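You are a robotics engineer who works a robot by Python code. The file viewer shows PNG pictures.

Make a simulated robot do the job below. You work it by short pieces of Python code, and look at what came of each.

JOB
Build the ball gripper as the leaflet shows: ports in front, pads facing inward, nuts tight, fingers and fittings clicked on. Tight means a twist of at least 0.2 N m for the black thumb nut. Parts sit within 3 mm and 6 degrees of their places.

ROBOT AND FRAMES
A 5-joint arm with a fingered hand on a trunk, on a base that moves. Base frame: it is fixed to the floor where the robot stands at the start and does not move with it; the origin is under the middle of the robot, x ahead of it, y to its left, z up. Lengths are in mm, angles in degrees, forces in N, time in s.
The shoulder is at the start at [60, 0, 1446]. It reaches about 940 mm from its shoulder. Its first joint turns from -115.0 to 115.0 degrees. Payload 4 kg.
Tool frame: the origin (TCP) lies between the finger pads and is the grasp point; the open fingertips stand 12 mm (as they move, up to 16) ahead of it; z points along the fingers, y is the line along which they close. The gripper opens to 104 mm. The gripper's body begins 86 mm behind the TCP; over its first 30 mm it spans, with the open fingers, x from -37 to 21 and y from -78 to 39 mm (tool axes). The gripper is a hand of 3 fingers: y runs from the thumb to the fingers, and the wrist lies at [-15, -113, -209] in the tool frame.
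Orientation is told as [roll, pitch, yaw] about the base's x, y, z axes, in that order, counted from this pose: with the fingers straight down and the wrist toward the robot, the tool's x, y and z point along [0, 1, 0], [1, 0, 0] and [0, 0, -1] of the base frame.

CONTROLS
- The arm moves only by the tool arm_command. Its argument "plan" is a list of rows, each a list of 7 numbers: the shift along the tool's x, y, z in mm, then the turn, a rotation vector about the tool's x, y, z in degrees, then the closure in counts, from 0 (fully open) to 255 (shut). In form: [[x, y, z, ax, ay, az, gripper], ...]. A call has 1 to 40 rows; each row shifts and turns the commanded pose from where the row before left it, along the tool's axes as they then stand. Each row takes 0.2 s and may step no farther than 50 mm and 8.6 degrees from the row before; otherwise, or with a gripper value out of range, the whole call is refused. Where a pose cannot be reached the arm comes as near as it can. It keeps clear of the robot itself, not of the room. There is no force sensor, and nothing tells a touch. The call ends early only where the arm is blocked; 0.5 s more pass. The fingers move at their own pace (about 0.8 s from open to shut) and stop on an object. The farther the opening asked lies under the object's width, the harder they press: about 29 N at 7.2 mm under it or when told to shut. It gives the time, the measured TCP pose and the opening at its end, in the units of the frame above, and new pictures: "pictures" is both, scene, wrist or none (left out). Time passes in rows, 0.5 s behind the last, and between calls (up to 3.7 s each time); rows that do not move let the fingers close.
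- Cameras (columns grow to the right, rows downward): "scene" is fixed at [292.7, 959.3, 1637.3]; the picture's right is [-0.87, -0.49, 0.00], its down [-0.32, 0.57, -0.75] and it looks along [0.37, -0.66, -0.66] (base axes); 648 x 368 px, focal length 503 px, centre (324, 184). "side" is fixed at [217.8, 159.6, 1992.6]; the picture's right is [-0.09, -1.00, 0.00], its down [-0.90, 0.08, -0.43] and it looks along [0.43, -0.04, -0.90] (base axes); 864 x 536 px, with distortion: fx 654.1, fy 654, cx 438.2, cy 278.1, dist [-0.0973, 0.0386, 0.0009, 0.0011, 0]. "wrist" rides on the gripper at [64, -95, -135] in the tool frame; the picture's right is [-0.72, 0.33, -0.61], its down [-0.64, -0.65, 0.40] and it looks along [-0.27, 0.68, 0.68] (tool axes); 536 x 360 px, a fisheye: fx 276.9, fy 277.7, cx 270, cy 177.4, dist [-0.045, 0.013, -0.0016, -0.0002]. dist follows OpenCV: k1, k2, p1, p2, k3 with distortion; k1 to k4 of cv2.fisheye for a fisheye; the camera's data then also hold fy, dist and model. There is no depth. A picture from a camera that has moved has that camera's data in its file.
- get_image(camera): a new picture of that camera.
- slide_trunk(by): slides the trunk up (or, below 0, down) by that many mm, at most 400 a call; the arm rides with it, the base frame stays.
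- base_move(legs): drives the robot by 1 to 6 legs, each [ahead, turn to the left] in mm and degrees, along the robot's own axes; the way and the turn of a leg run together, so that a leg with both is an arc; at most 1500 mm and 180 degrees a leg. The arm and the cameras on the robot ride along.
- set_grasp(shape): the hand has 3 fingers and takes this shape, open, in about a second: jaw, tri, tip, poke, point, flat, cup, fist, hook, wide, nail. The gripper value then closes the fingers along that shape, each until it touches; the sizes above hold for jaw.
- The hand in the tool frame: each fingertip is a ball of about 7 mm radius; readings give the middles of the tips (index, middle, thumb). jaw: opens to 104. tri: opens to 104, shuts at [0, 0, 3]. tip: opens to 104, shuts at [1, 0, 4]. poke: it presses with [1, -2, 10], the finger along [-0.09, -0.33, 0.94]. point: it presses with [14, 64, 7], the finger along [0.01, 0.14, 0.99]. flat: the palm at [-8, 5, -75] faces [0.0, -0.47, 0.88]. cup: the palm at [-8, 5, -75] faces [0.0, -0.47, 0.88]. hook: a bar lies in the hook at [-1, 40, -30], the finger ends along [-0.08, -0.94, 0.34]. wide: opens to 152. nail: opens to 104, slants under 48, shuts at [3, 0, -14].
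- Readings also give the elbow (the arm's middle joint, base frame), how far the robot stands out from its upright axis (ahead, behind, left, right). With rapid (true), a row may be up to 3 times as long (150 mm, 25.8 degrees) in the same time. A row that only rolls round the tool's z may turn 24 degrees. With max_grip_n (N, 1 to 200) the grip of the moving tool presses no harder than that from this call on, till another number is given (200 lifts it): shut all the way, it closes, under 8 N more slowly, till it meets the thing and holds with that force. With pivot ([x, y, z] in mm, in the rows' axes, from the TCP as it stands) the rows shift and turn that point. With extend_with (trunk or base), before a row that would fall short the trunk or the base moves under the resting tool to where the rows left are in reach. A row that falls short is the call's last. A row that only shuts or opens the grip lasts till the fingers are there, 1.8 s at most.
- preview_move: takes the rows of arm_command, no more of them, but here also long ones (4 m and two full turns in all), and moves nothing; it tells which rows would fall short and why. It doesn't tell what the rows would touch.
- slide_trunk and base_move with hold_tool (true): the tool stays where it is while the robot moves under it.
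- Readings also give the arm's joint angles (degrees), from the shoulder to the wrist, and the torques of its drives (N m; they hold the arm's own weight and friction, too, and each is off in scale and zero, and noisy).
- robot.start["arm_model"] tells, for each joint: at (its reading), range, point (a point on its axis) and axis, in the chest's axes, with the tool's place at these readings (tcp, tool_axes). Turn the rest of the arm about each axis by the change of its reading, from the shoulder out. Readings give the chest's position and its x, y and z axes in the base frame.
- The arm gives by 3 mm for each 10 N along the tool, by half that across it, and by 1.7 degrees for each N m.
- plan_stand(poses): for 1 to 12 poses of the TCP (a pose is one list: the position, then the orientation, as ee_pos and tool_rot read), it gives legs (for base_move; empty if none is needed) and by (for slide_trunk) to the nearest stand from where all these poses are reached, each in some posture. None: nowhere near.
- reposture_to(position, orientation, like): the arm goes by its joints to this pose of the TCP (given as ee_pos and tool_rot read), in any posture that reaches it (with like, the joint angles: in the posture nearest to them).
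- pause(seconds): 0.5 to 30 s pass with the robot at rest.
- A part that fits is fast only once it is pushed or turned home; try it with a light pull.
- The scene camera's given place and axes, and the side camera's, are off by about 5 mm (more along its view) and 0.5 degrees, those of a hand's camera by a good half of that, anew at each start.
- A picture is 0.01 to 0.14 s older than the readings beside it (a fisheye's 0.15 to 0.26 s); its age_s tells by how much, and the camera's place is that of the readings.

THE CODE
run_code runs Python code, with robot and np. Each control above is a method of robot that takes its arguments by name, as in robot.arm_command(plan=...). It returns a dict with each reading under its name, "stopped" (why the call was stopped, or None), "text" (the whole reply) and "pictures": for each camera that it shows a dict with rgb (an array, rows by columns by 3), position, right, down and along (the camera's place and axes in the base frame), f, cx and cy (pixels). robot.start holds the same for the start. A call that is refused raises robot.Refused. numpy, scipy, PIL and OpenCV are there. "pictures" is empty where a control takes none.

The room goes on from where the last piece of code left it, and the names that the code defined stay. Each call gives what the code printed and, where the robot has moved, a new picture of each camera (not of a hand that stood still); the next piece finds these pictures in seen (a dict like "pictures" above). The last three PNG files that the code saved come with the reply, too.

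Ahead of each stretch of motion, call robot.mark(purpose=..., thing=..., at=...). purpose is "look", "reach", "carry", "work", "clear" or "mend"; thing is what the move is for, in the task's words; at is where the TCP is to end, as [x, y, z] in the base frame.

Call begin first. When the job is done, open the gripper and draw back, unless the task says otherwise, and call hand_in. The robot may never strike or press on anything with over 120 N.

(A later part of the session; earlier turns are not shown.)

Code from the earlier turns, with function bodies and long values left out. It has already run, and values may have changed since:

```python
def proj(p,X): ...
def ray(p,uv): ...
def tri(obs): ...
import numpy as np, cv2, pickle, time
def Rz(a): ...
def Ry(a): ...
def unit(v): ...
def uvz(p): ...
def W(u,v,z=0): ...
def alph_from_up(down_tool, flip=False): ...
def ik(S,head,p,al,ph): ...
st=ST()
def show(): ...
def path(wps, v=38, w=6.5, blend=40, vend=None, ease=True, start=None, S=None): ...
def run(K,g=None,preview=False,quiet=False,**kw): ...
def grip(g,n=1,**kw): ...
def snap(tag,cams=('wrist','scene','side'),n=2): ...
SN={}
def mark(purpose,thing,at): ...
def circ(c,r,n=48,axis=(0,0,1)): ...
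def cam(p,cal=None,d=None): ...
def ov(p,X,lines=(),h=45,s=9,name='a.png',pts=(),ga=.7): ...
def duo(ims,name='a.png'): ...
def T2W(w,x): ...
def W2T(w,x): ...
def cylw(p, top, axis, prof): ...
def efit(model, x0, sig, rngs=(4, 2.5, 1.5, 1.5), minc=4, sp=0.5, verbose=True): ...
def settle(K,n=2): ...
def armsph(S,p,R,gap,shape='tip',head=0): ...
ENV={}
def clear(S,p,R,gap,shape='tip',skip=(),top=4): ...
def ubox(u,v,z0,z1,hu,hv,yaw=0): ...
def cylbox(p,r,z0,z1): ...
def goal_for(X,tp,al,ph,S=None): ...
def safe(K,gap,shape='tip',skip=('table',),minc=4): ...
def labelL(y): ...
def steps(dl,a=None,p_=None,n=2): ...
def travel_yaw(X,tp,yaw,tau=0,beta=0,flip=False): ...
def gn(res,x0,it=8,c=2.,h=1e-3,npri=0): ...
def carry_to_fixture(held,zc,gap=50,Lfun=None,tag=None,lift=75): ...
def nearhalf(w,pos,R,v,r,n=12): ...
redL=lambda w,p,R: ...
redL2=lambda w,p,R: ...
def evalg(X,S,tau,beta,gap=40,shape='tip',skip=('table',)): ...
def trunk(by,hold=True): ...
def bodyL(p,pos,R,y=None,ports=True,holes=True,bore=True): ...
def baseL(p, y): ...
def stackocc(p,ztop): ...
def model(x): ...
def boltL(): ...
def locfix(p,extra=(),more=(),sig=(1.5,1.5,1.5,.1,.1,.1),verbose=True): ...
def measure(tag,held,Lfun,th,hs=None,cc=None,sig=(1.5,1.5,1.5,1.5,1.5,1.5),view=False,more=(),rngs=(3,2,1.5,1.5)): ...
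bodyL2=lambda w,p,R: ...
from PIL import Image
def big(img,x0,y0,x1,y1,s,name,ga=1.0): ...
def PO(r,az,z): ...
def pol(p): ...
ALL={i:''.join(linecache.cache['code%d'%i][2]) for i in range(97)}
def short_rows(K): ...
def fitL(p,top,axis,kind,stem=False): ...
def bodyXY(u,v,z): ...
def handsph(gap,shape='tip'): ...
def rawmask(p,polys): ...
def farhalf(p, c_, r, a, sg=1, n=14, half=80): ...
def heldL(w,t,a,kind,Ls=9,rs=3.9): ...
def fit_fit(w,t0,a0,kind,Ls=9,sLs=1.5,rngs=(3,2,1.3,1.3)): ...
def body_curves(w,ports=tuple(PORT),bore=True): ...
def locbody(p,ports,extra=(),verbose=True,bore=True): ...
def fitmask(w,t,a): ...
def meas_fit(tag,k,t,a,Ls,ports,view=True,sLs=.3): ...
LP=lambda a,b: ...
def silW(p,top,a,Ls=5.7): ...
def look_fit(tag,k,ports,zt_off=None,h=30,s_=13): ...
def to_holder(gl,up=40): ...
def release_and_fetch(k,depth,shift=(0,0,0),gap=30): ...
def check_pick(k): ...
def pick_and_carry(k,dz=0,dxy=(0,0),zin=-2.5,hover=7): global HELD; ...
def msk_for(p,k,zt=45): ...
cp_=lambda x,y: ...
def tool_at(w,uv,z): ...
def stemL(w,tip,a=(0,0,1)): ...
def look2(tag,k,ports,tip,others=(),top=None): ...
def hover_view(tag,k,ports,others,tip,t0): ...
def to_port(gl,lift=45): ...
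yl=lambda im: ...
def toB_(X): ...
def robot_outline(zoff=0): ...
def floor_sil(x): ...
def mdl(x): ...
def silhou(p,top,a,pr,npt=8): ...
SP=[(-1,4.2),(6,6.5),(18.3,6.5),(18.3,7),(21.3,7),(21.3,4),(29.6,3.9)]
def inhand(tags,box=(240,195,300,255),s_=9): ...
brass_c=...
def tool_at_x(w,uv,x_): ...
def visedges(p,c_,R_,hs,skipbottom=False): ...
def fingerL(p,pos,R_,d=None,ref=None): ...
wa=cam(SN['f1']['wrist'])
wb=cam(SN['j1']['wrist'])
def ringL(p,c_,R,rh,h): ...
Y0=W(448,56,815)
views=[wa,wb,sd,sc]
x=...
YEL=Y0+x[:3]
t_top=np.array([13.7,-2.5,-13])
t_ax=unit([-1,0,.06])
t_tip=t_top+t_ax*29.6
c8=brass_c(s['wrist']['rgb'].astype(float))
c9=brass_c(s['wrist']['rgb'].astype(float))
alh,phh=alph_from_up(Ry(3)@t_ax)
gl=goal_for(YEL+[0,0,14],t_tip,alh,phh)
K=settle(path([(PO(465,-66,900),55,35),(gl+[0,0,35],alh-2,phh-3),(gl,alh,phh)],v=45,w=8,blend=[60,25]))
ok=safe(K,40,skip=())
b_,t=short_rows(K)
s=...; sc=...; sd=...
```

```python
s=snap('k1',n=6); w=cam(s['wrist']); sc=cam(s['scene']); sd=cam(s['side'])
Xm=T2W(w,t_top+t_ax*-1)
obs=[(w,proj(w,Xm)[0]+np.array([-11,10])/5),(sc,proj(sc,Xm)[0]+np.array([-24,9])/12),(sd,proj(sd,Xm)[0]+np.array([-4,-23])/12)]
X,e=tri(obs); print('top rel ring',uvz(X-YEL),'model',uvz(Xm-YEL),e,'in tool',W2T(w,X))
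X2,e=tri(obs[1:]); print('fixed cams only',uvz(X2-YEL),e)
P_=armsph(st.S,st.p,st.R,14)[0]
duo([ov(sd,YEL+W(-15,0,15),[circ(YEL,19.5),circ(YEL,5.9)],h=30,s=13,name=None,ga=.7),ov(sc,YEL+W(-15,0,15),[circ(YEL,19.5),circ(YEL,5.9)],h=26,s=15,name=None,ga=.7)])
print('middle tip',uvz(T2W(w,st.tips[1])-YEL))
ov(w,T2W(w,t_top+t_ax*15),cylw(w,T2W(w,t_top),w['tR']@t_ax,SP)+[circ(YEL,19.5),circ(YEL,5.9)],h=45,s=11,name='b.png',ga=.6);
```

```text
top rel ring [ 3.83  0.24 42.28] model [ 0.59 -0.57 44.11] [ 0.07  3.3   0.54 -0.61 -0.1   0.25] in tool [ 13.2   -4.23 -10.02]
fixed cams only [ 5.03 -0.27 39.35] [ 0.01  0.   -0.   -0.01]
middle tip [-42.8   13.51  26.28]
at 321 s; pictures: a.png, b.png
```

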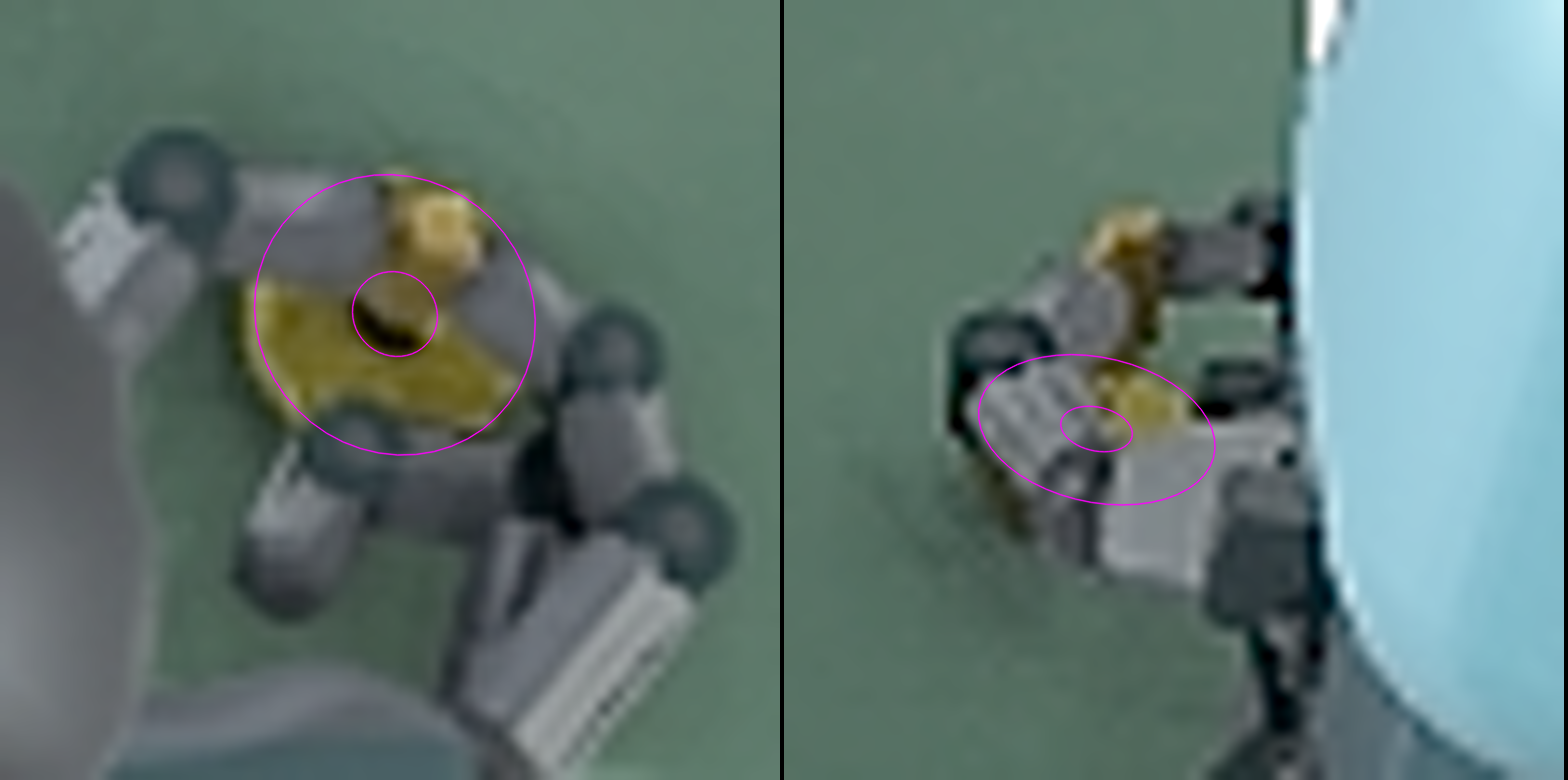

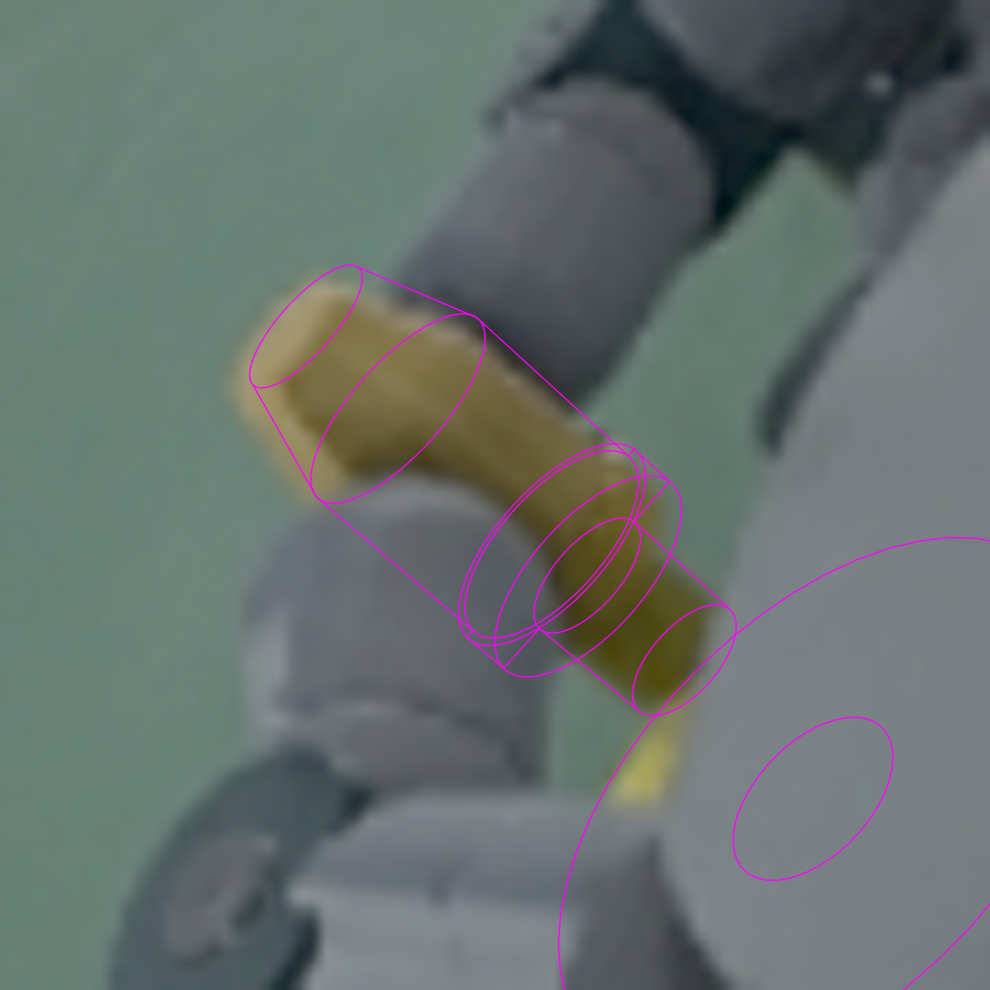

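```python
def look_ring(tag):
    s=snap(tag,n=4); w=cam(s['wrist']); sc=cam(s['scene']); sd=cam(s['side'])
    duo([ov(sd,YEL+W(-8,0,10),[circ(YEL,19.5),circ(YEL,5.9),circ(YEL+[0,0,22],4.2)],h=21,s=13,name=None,ga=.7),ov(sc,YEL+W(-8,0,10),[circ(YEL,19.5),circ(YEL+[0,0,22],4.2)],h=18,s=15,name=None,ga=.7),ov(w,T2W(w,t_top+t_ax*15),[circ(YEL,19.5),circ(YEL,5.9)],h=39,s=7,name=None,ga=.6)])
    return w
run(steps([(-1.3,.2,-3),(-2.3,.3,-7),(-2.3,.3,-10.5),(-2.3,.3,-13)],n=2))
w=look_ring('k2')
```

```text
t 322.6 stop=None p [454.9 -68.6 829.9] uvz [457.24  50.68 829.9 ] err(uvz) [ 1.07 -0.77 -1.24] erot [0.12 0.03 0.06] gap 7.3
   al,ph,psi,off [ 84.75  86.16 -69.47   0.  ] S [ 180.27  377.57 1441.6 ] head 1.3 q [ 70.7 130.3  62.8 -98.   86.2] tq [ -0.31 -10.64  -0.75  -1.    -0.02] tips [[3.6, 7.1, -13.8], [-8.1, -3.2, -56.4], [2.4, -15.8, -15.0]]
at 323 s; pictures: scene, wrist, side, a.png
```

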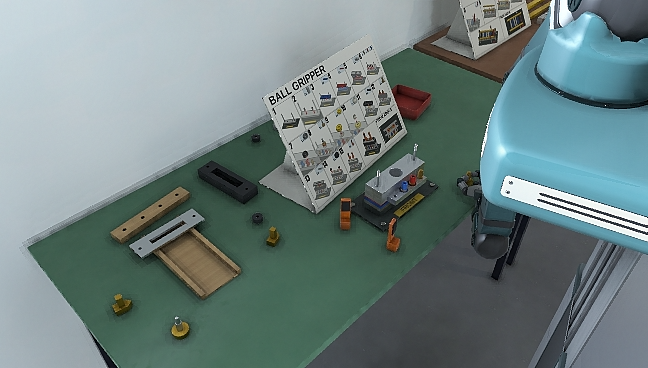

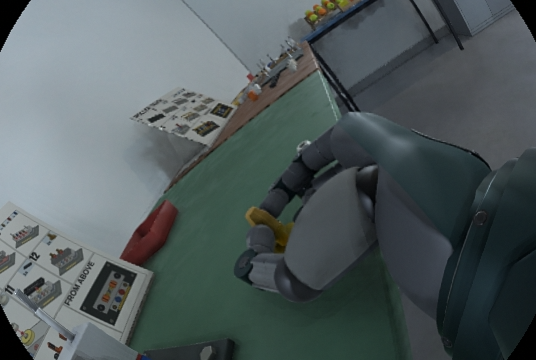

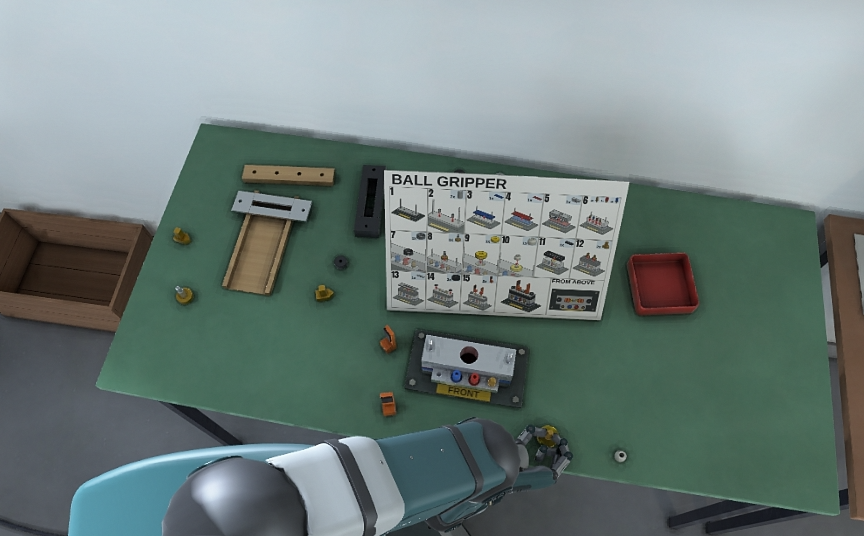

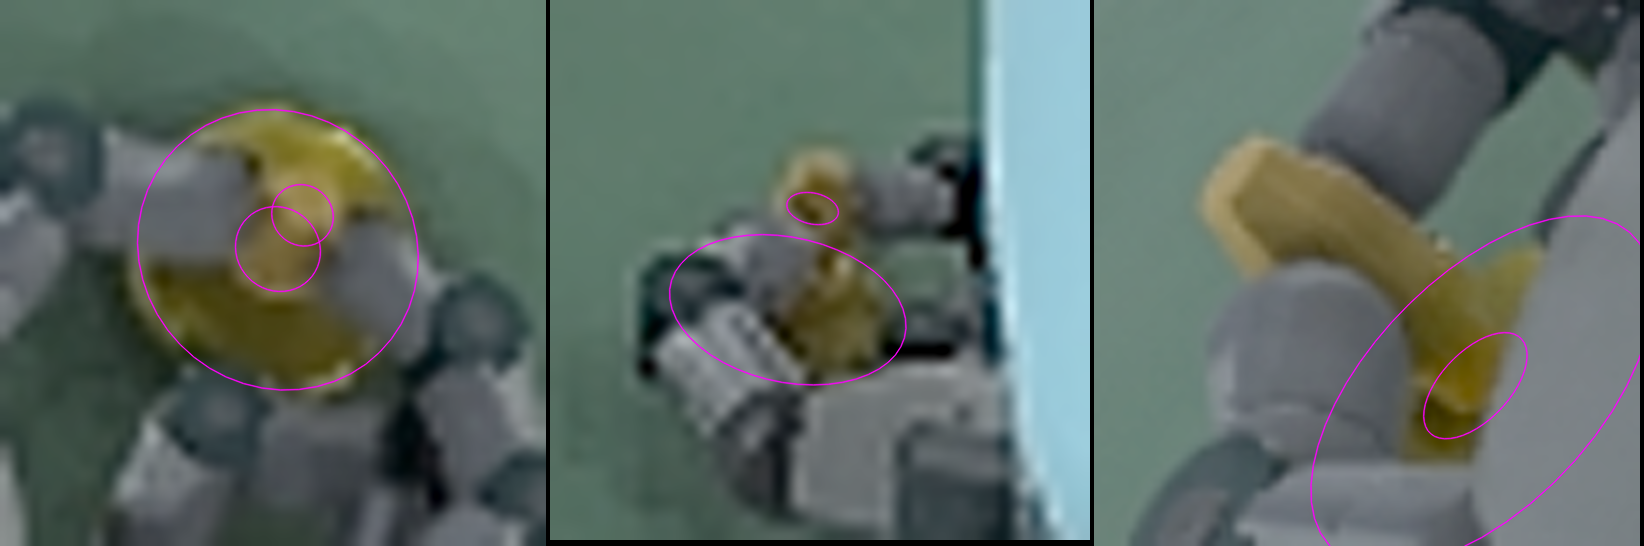

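```python
run(steps([(0,0,-2.5),(0,0,-5),(0,0,-7.5)],n=2))
w=look_ring('k3')
```

```text
t 323.7 stop=None p [452.9 -68.2 824. ] uvz [455.21  50.55 824.  ] err(uvz) [-0.97 -0.89  0.36] erot [0.15 0.13 0.06] gap 6.9
   al,ph,psi,off [ 84.67  86.05 -69.98   0.51] S [ 180.12  377.74 1441.61] head 1.3 q [ 70.8 131.9  60.1 -96.8  86.1] tq [ 0.08 -8.56  0.43  0.05 -0.19] tips [[4.6, 7.2, -13.6], [-8.1, -3.2, -56.4], [3.9, -16.0, -15.5]]
at 324 s; pictures: scene, wrist, side, a.png
```

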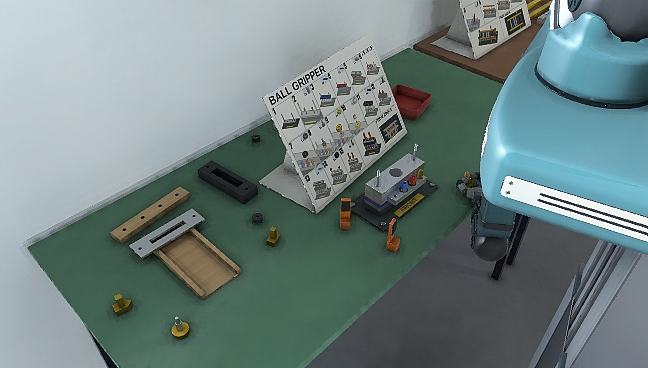

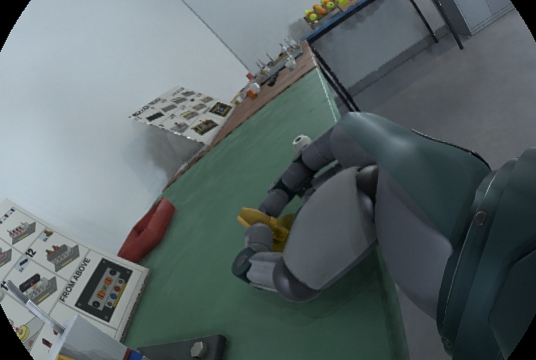

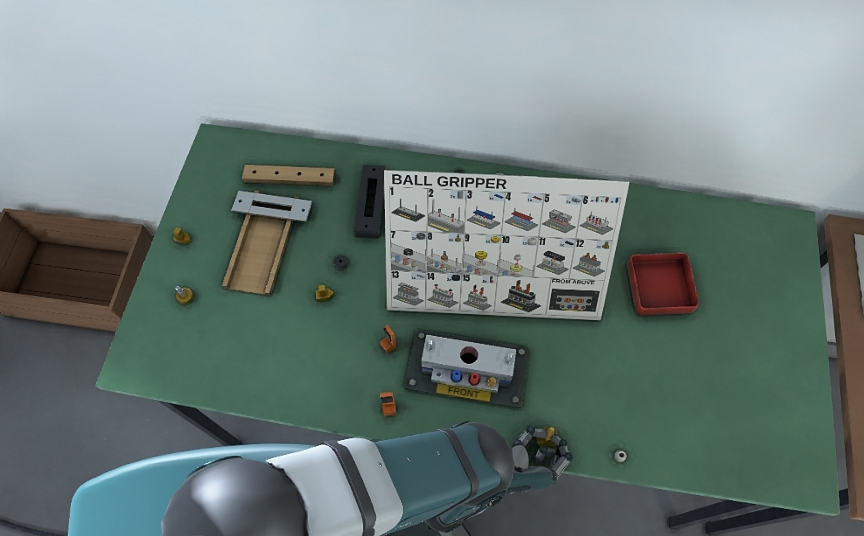

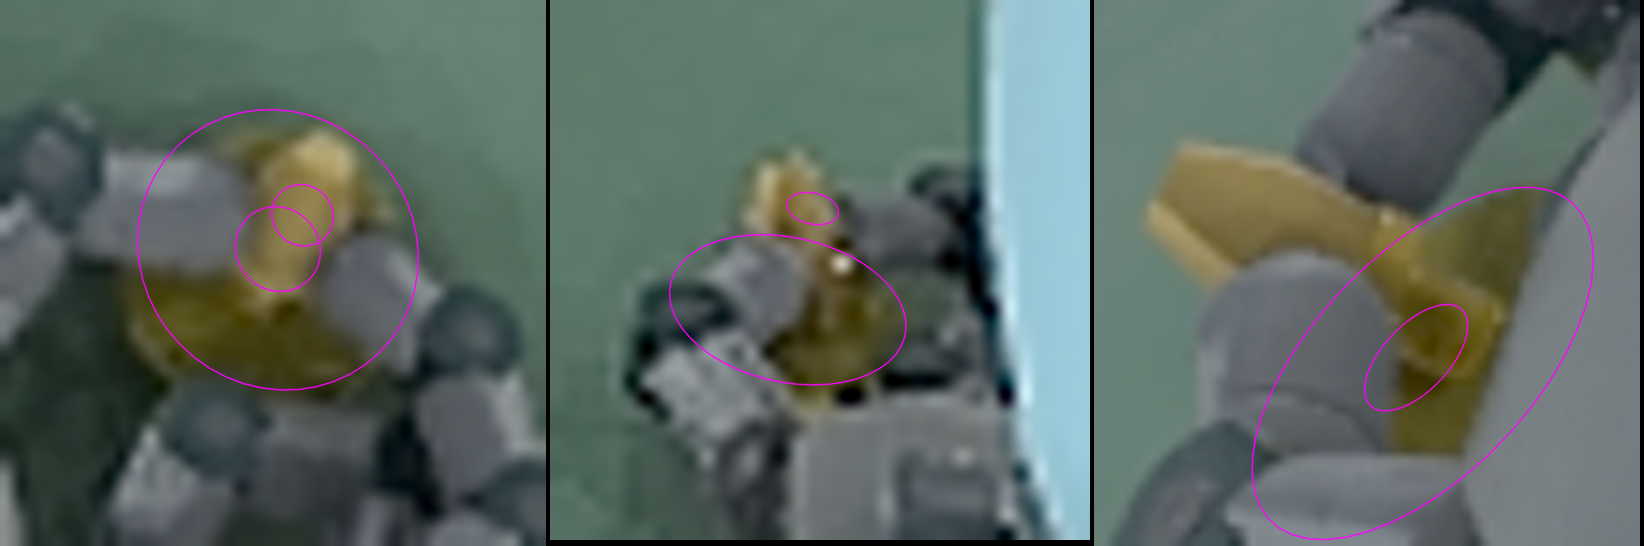

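```python
s=snap('k3',n=6); w=cam(s['wrist']); sc=cam(s['scene']); sd=cam(s['side'])
qs=proj(sd,YEL+W(-8,0,10))[0]; qc=proj(sc,YEL+W(-8,0,10))[0]; qw=proj(w,T2W(w,t_top+t_ax*15))[0]
fs_=lambda x,y:np.array([x,y])/13+qs-21; fc_=lambda x,y:np.array([x-550,y])/15+qc-18; fw_=lambda x,y:np.array([x-1094,y])/7+qw-39
Xt,e=tri([(sd,fs_(325,155)),(sc,fc_(783,178)),(w,fw_(1165,180))]); print('top',uvz(Xt-YEL),e,W2T(w,Xt))
d_=ray(w,fw_(1483,348)); o=w['position']
for t_ in np.linspace(150,175,6): X=o+d_*t_; print('tip?',uvz(X-YEL).round(1),np.linalg.norm(X-Xt).round(1),((proj(sd,X)[0]-qs+21)*13).round())
ov(w,T2W(w,t_top+t_ax*15),[],h=40,s=13,name='a.png',ga=.55)
duo([ov(sd,YEL+W(-8,0,10),[],h=19,s=20,name=None,ga=.6),ov(sc,YEL+W(-8,0,10),[],h=17,s=22,name=None,ga=.6)],'b.png')
```

```text
top [ 5.1  -2.72 23.98] [-0.49  0.43 -0.4  -1.    3.    0.61] [15.03 -2.96 -6.08]
tip? [-15.9  15.8   7.7] 32.4 [150. 314.]
tip? [-13.6  12.2   5.1] 30.5 [175. 306.]
tip? [-11.3   8.6   2.5] 29.3 [200. 297.]
tip? [-8.9  5.  -0.2] 29.0 [225. 289.]
tip? [-6.6  1.4 -2.8] 29.5 [250. 280.]
tip? [-4.3 -2.1 -5.4] 30.9 [274. 272.]
at 324 s; pictures: a.png, b.png
```

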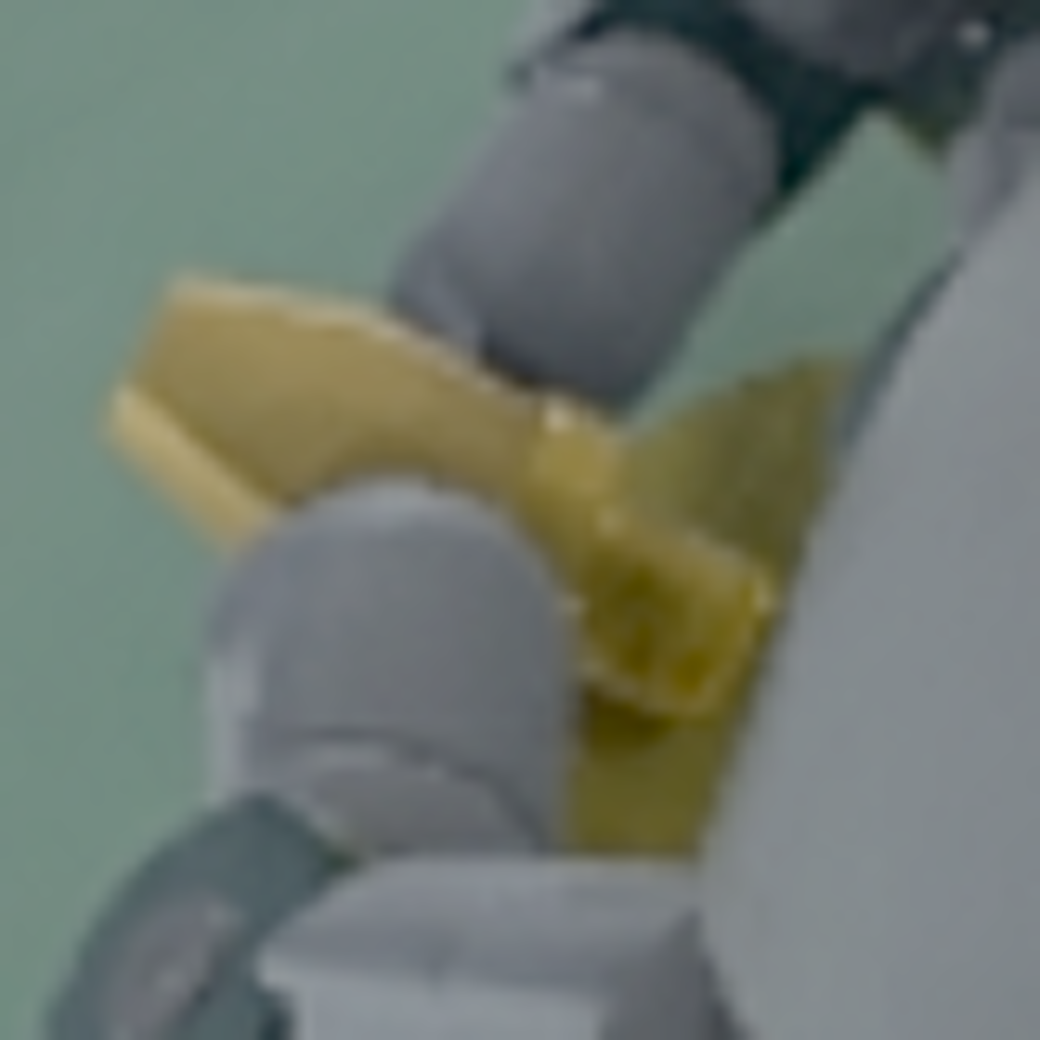

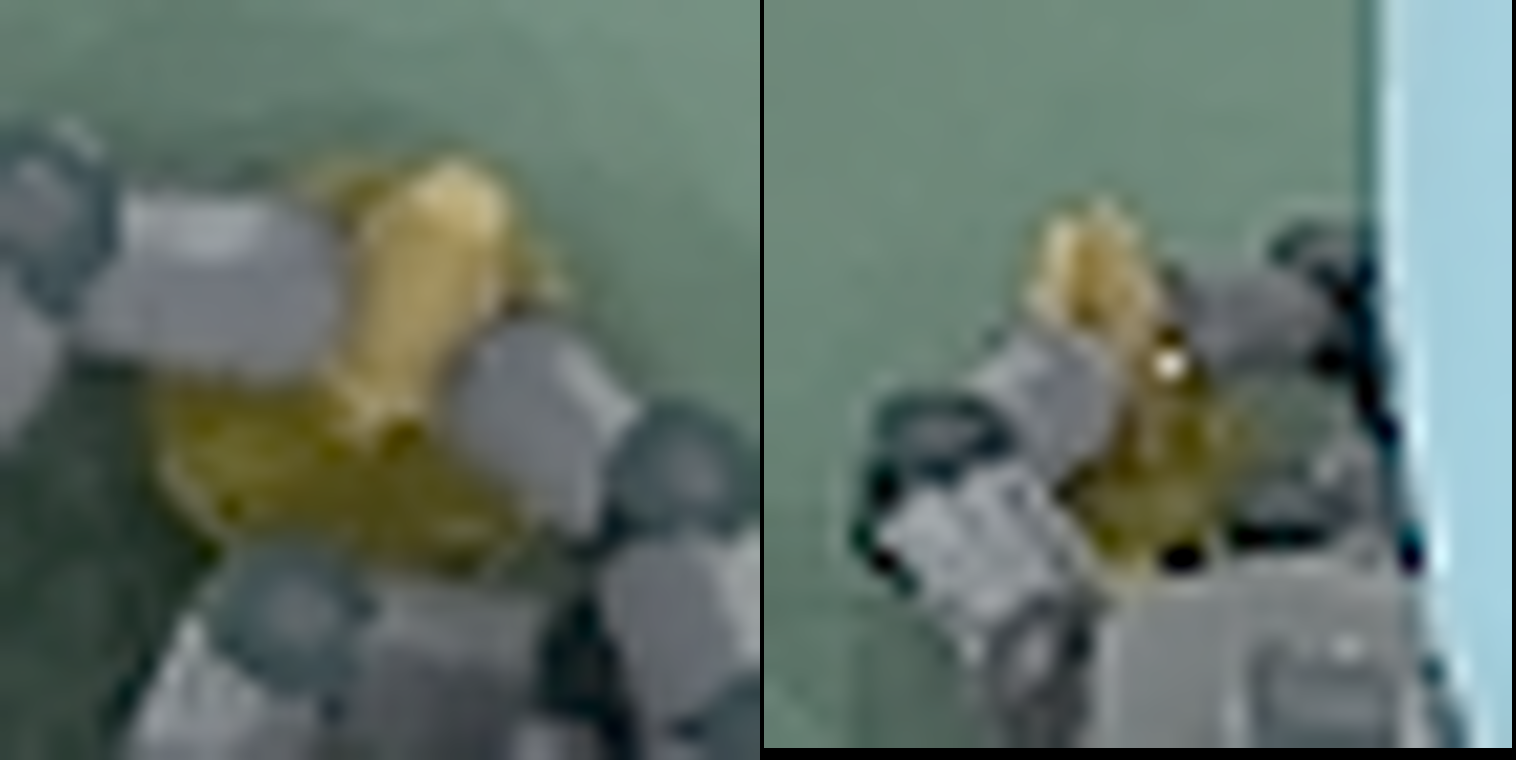

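```python
import inspect
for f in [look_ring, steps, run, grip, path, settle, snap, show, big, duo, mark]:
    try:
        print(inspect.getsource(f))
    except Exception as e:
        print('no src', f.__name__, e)
show()
```

```text
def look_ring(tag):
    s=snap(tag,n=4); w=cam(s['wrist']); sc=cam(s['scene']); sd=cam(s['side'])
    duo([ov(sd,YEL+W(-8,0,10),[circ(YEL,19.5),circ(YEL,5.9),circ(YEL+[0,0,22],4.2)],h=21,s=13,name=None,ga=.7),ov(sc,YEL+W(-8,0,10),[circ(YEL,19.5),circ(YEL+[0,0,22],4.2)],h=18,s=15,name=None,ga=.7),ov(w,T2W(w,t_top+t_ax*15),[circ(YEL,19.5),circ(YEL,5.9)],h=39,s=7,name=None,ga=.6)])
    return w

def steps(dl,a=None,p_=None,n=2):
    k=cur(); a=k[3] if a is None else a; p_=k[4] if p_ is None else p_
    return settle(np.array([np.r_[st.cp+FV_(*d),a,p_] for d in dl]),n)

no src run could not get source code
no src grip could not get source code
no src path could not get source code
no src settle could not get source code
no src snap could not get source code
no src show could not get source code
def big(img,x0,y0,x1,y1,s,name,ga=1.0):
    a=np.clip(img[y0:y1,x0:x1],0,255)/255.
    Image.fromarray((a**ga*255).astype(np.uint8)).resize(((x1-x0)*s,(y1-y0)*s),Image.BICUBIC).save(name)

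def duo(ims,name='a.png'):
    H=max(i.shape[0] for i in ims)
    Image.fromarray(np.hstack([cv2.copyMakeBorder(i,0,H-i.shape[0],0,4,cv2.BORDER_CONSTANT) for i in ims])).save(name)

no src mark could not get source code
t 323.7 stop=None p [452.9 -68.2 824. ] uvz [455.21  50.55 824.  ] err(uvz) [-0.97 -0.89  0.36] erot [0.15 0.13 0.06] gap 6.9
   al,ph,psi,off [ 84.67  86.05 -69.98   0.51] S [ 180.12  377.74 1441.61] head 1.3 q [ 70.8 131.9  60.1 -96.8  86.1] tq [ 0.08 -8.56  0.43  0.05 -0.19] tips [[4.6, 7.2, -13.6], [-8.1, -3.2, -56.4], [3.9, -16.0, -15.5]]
at 324 s; pictures: none, as the robot has not moved
```

```python
import re
def findsrc(name):
    out=[]
    for i,s in enumerate(ALL):
        m=re.search(r'^def '+name+r'\(.*?(?=^\S|\Z)',s,flags=re.S|re.M)
        if m:
            # find the end of def
            lines=s[m.start():].split('\n'); o=[lines[0]]
            for l in lines[1:]:
                if l.strip()=='' or l.startswith(' '): o.append(l)
                else: break
            out.append((i,'\n'.join(o).rstrip()))
    return out[-1] if out else None
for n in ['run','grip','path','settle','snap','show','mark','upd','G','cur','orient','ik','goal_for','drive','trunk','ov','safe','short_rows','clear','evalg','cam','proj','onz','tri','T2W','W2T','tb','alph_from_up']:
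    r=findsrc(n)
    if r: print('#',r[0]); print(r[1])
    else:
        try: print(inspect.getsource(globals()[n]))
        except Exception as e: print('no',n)
w=look_ring('r0')
```

```text
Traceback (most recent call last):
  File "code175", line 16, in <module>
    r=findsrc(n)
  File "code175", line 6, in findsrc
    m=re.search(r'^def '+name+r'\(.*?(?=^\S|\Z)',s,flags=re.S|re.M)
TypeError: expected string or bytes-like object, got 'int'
at 324 s; pictures: none, as the robot has not moved
```

```python
def findsrc(name):
    out=[]
    for i in sorted(ALL):
        s=ALL[i]
        m=re.search(r'^def '+name+r'\(',s,flags=re.M)
        if m:
            lines=s[m.start():].split('\n'); o=[lines[0]]
            for l in lines[1:]:
                if l.strip()=='' or l.startswith(' '): o.append(l)
                else: break
            out.append((i,'\n'.join(o).rstrip()))
    return out[-1] if out else None
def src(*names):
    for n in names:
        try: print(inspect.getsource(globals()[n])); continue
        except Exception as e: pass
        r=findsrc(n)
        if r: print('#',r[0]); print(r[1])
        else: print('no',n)
src('run','grip','path','settle','snap','show','mark','upd','G','cur','orient','ik','goal_for','drive','trunk','ov','safe','short_rows','clear','evalg','cam','proj','onz','tri','T2W','W2T','tb','alph_from_up')
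w=look_ring('r0')
```

```text
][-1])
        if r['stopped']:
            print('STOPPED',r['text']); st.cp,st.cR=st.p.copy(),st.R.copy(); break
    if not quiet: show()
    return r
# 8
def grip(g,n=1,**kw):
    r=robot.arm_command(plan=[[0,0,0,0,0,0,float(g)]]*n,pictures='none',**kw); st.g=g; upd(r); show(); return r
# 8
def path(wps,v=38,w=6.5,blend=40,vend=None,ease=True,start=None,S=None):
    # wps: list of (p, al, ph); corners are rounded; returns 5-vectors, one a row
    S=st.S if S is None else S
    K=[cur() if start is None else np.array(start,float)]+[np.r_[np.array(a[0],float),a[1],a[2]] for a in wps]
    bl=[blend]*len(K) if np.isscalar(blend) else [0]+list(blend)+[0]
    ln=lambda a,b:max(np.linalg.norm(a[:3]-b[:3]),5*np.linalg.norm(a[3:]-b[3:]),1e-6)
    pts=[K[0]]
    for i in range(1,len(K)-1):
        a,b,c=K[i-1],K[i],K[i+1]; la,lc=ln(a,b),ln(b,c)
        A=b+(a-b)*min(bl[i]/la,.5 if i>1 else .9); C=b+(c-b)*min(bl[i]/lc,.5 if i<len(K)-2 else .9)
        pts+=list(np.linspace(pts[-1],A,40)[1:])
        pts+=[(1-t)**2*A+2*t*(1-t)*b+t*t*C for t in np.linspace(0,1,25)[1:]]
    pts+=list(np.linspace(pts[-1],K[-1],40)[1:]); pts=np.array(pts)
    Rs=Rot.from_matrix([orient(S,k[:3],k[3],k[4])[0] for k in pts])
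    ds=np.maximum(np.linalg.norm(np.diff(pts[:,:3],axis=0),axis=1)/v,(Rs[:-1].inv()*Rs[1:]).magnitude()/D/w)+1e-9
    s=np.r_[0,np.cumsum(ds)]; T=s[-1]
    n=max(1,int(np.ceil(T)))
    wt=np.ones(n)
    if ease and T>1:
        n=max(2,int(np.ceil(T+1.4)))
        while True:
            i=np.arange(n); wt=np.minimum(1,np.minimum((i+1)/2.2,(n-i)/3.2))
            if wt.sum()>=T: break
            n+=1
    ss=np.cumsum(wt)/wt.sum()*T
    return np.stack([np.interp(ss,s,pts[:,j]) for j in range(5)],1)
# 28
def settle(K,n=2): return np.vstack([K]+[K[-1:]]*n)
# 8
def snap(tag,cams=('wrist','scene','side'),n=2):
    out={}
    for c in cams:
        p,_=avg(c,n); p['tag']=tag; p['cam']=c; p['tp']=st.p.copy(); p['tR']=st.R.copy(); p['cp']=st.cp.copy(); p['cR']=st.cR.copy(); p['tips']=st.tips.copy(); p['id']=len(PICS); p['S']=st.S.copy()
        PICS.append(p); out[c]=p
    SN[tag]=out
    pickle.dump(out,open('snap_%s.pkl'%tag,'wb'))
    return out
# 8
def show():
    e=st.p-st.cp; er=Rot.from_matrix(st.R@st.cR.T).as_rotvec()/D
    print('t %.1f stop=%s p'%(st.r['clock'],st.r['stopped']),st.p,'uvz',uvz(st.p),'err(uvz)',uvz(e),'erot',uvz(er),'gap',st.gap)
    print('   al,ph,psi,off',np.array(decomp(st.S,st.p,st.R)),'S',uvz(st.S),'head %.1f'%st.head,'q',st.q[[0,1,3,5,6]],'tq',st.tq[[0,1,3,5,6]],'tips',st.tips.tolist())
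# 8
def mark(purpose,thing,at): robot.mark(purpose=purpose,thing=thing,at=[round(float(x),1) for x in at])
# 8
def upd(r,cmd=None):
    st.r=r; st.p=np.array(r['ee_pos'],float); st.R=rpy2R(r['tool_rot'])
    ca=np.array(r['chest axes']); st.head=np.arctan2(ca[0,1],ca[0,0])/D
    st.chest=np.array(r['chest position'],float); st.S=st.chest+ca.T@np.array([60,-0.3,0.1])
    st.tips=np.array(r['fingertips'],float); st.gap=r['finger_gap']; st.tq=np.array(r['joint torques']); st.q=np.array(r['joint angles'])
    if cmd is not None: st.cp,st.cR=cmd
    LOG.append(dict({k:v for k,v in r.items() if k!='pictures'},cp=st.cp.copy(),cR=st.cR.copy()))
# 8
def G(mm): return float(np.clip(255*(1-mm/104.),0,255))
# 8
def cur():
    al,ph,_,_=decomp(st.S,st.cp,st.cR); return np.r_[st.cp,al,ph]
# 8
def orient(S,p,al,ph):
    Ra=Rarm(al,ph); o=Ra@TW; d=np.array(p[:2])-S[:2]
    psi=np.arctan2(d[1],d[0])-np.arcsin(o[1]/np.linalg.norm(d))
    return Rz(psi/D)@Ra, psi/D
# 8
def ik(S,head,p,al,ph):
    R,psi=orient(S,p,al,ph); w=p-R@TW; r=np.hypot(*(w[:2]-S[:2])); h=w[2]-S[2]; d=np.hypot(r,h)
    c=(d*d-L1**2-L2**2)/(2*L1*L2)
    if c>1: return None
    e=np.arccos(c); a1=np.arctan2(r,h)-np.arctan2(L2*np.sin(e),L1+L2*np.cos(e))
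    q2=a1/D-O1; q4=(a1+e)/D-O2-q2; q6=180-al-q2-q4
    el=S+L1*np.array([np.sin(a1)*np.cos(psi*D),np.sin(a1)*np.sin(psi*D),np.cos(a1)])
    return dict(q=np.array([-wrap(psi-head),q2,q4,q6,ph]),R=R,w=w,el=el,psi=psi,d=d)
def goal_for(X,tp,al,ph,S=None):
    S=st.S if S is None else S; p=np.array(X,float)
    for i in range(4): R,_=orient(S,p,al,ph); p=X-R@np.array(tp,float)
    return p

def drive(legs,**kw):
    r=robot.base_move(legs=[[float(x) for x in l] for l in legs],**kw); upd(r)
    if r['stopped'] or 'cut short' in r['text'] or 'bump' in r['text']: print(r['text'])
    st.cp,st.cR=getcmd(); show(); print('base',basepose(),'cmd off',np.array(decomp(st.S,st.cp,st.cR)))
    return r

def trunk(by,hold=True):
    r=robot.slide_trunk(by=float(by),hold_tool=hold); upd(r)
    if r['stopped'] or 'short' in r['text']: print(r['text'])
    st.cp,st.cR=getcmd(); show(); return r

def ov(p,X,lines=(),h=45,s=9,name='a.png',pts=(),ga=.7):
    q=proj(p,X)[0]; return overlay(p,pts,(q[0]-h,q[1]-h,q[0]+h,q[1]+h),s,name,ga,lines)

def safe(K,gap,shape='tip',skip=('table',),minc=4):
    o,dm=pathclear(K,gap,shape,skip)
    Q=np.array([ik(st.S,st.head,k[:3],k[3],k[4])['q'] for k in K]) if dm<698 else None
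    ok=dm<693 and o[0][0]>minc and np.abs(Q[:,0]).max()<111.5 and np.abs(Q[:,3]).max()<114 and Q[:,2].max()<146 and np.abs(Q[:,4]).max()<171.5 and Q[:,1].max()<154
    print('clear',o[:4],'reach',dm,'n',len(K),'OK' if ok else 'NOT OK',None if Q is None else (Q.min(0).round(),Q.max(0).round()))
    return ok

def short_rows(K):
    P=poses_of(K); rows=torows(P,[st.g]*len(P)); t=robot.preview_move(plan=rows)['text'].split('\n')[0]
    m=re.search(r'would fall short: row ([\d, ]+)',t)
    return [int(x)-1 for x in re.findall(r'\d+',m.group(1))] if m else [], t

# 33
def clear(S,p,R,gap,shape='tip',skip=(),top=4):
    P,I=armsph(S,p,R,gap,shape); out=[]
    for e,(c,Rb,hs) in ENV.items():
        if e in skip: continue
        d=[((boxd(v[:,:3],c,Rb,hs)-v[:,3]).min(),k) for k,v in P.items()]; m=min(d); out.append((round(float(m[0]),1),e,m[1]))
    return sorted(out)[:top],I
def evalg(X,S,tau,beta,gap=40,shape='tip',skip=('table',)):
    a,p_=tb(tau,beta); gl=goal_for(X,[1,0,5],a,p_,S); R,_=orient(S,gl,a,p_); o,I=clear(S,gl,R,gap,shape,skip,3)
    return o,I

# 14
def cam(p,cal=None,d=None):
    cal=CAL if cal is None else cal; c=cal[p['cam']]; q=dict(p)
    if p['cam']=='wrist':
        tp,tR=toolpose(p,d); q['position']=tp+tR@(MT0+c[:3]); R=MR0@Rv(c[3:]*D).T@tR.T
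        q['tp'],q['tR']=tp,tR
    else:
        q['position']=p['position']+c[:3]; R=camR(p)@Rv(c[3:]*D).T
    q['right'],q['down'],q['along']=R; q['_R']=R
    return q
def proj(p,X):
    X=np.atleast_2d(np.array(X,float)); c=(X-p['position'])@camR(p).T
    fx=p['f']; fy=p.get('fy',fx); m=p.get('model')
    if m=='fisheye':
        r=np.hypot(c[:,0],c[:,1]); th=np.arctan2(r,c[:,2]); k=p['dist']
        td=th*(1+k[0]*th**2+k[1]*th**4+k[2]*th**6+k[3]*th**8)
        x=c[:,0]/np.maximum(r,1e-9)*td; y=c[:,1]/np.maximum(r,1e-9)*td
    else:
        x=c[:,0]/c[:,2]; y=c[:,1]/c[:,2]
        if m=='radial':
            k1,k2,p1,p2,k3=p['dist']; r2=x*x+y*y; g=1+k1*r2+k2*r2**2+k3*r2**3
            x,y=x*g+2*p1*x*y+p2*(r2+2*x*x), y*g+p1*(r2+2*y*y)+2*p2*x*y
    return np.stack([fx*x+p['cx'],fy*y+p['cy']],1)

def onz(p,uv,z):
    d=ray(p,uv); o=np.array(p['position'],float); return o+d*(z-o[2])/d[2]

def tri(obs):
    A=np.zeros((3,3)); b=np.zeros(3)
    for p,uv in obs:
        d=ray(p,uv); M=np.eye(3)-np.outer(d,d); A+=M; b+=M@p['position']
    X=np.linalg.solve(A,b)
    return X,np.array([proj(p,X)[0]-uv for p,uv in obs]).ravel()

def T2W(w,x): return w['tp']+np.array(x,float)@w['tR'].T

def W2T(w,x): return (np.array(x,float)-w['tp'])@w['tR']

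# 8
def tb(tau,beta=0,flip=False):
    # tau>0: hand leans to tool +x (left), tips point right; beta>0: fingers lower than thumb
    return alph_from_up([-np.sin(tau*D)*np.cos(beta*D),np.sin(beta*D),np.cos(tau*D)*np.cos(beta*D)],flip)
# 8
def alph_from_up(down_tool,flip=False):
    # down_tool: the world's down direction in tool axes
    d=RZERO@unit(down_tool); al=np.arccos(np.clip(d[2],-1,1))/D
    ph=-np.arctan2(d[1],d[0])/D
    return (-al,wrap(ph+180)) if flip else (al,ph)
at 324 s; pictures: a.png
```

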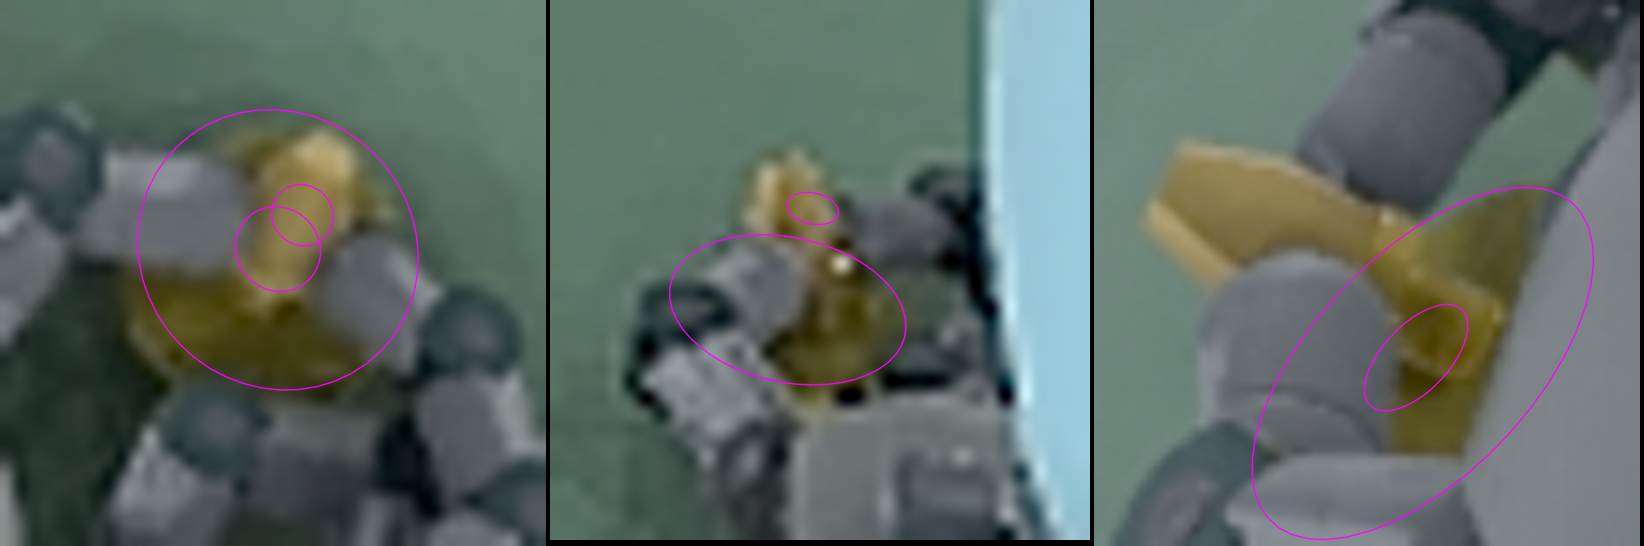

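```python
s=SN['r0']
for c in ['wrist','scene','side']:
    im=np.clip(s[c]['rgb'],0,255).astype(np.uint8)
    Image.fromarray(im).resize((im.shape[1]*2,im.shape[0]*2),Image.BICUBIC).save(c+'.png')
src('run','torows','poses_of','getcmd','decomp','Rarm','armsph','pathclear','overlay')
```

```text
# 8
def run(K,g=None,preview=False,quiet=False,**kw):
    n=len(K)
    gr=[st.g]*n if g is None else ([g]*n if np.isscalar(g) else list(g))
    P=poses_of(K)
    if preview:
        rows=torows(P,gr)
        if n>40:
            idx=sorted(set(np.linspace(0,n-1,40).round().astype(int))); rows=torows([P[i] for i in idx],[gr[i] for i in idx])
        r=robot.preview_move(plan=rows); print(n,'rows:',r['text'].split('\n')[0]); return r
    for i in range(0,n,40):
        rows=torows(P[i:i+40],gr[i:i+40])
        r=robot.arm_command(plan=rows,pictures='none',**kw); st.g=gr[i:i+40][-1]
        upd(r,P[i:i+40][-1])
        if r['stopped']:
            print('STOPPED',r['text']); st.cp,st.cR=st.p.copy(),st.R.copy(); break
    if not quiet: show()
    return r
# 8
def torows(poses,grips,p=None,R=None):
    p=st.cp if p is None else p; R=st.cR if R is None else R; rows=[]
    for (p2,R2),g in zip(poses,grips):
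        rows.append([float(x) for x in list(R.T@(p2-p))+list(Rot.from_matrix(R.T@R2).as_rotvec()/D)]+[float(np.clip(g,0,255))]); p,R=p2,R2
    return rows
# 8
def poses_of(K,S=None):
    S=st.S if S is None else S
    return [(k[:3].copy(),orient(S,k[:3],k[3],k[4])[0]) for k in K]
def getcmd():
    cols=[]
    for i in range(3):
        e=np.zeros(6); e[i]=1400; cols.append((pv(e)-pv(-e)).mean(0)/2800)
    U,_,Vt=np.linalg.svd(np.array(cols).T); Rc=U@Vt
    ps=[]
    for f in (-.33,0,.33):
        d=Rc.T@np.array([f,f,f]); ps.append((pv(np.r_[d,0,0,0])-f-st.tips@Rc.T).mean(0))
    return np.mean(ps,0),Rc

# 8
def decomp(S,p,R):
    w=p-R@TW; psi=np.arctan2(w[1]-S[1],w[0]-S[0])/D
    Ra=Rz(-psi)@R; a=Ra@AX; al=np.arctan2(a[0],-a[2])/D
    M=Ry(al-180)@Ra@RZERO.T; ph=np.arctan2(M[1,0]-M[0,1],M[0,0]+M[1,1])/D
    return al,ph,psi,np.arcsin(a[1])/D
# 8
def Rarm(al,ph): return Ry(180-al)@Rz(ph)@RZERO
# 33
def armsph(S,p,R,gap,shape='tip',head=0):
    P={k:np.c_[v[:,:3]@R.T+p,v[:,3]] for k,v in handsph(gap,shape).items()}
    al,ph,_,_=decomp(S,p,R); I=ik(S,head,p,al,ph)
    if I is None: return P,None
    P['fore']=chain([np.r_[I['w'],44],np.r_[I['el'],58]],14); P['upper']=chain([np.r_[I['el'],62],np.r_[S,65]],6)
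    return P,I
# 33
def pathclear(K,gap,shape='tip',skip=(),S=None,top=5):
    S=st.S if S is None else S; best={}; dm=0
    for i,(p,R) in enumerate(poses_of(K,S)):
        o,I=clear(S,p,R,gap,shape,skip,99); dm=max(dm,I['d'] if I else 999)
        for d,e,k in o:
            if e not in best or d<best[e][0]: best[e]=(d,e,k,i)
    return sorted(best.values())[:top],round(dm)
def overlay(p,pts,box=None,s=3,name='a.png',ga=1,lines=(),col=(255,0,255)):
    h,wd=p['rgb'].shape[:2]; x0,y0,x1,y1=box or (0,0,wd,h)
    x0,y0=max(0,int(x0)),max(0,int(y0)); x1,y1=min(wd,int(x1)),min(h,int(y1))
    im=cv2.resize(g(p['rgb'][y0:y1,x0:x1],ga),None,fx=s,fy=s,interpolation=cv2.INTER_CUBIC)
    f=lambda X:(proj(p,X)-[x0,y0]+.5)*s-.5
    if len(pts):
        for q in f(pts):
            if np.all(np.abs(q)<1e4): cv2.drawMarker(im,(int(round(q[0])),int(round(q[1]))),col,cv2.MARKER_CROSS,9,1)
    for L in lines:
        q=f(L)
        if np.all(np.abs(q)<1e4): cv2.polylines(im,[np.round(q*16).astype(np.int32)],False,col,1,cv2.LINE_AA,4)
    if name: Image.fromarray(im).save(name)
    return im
at 324 s; pictures: wrist.png, scene.png, side.png
```

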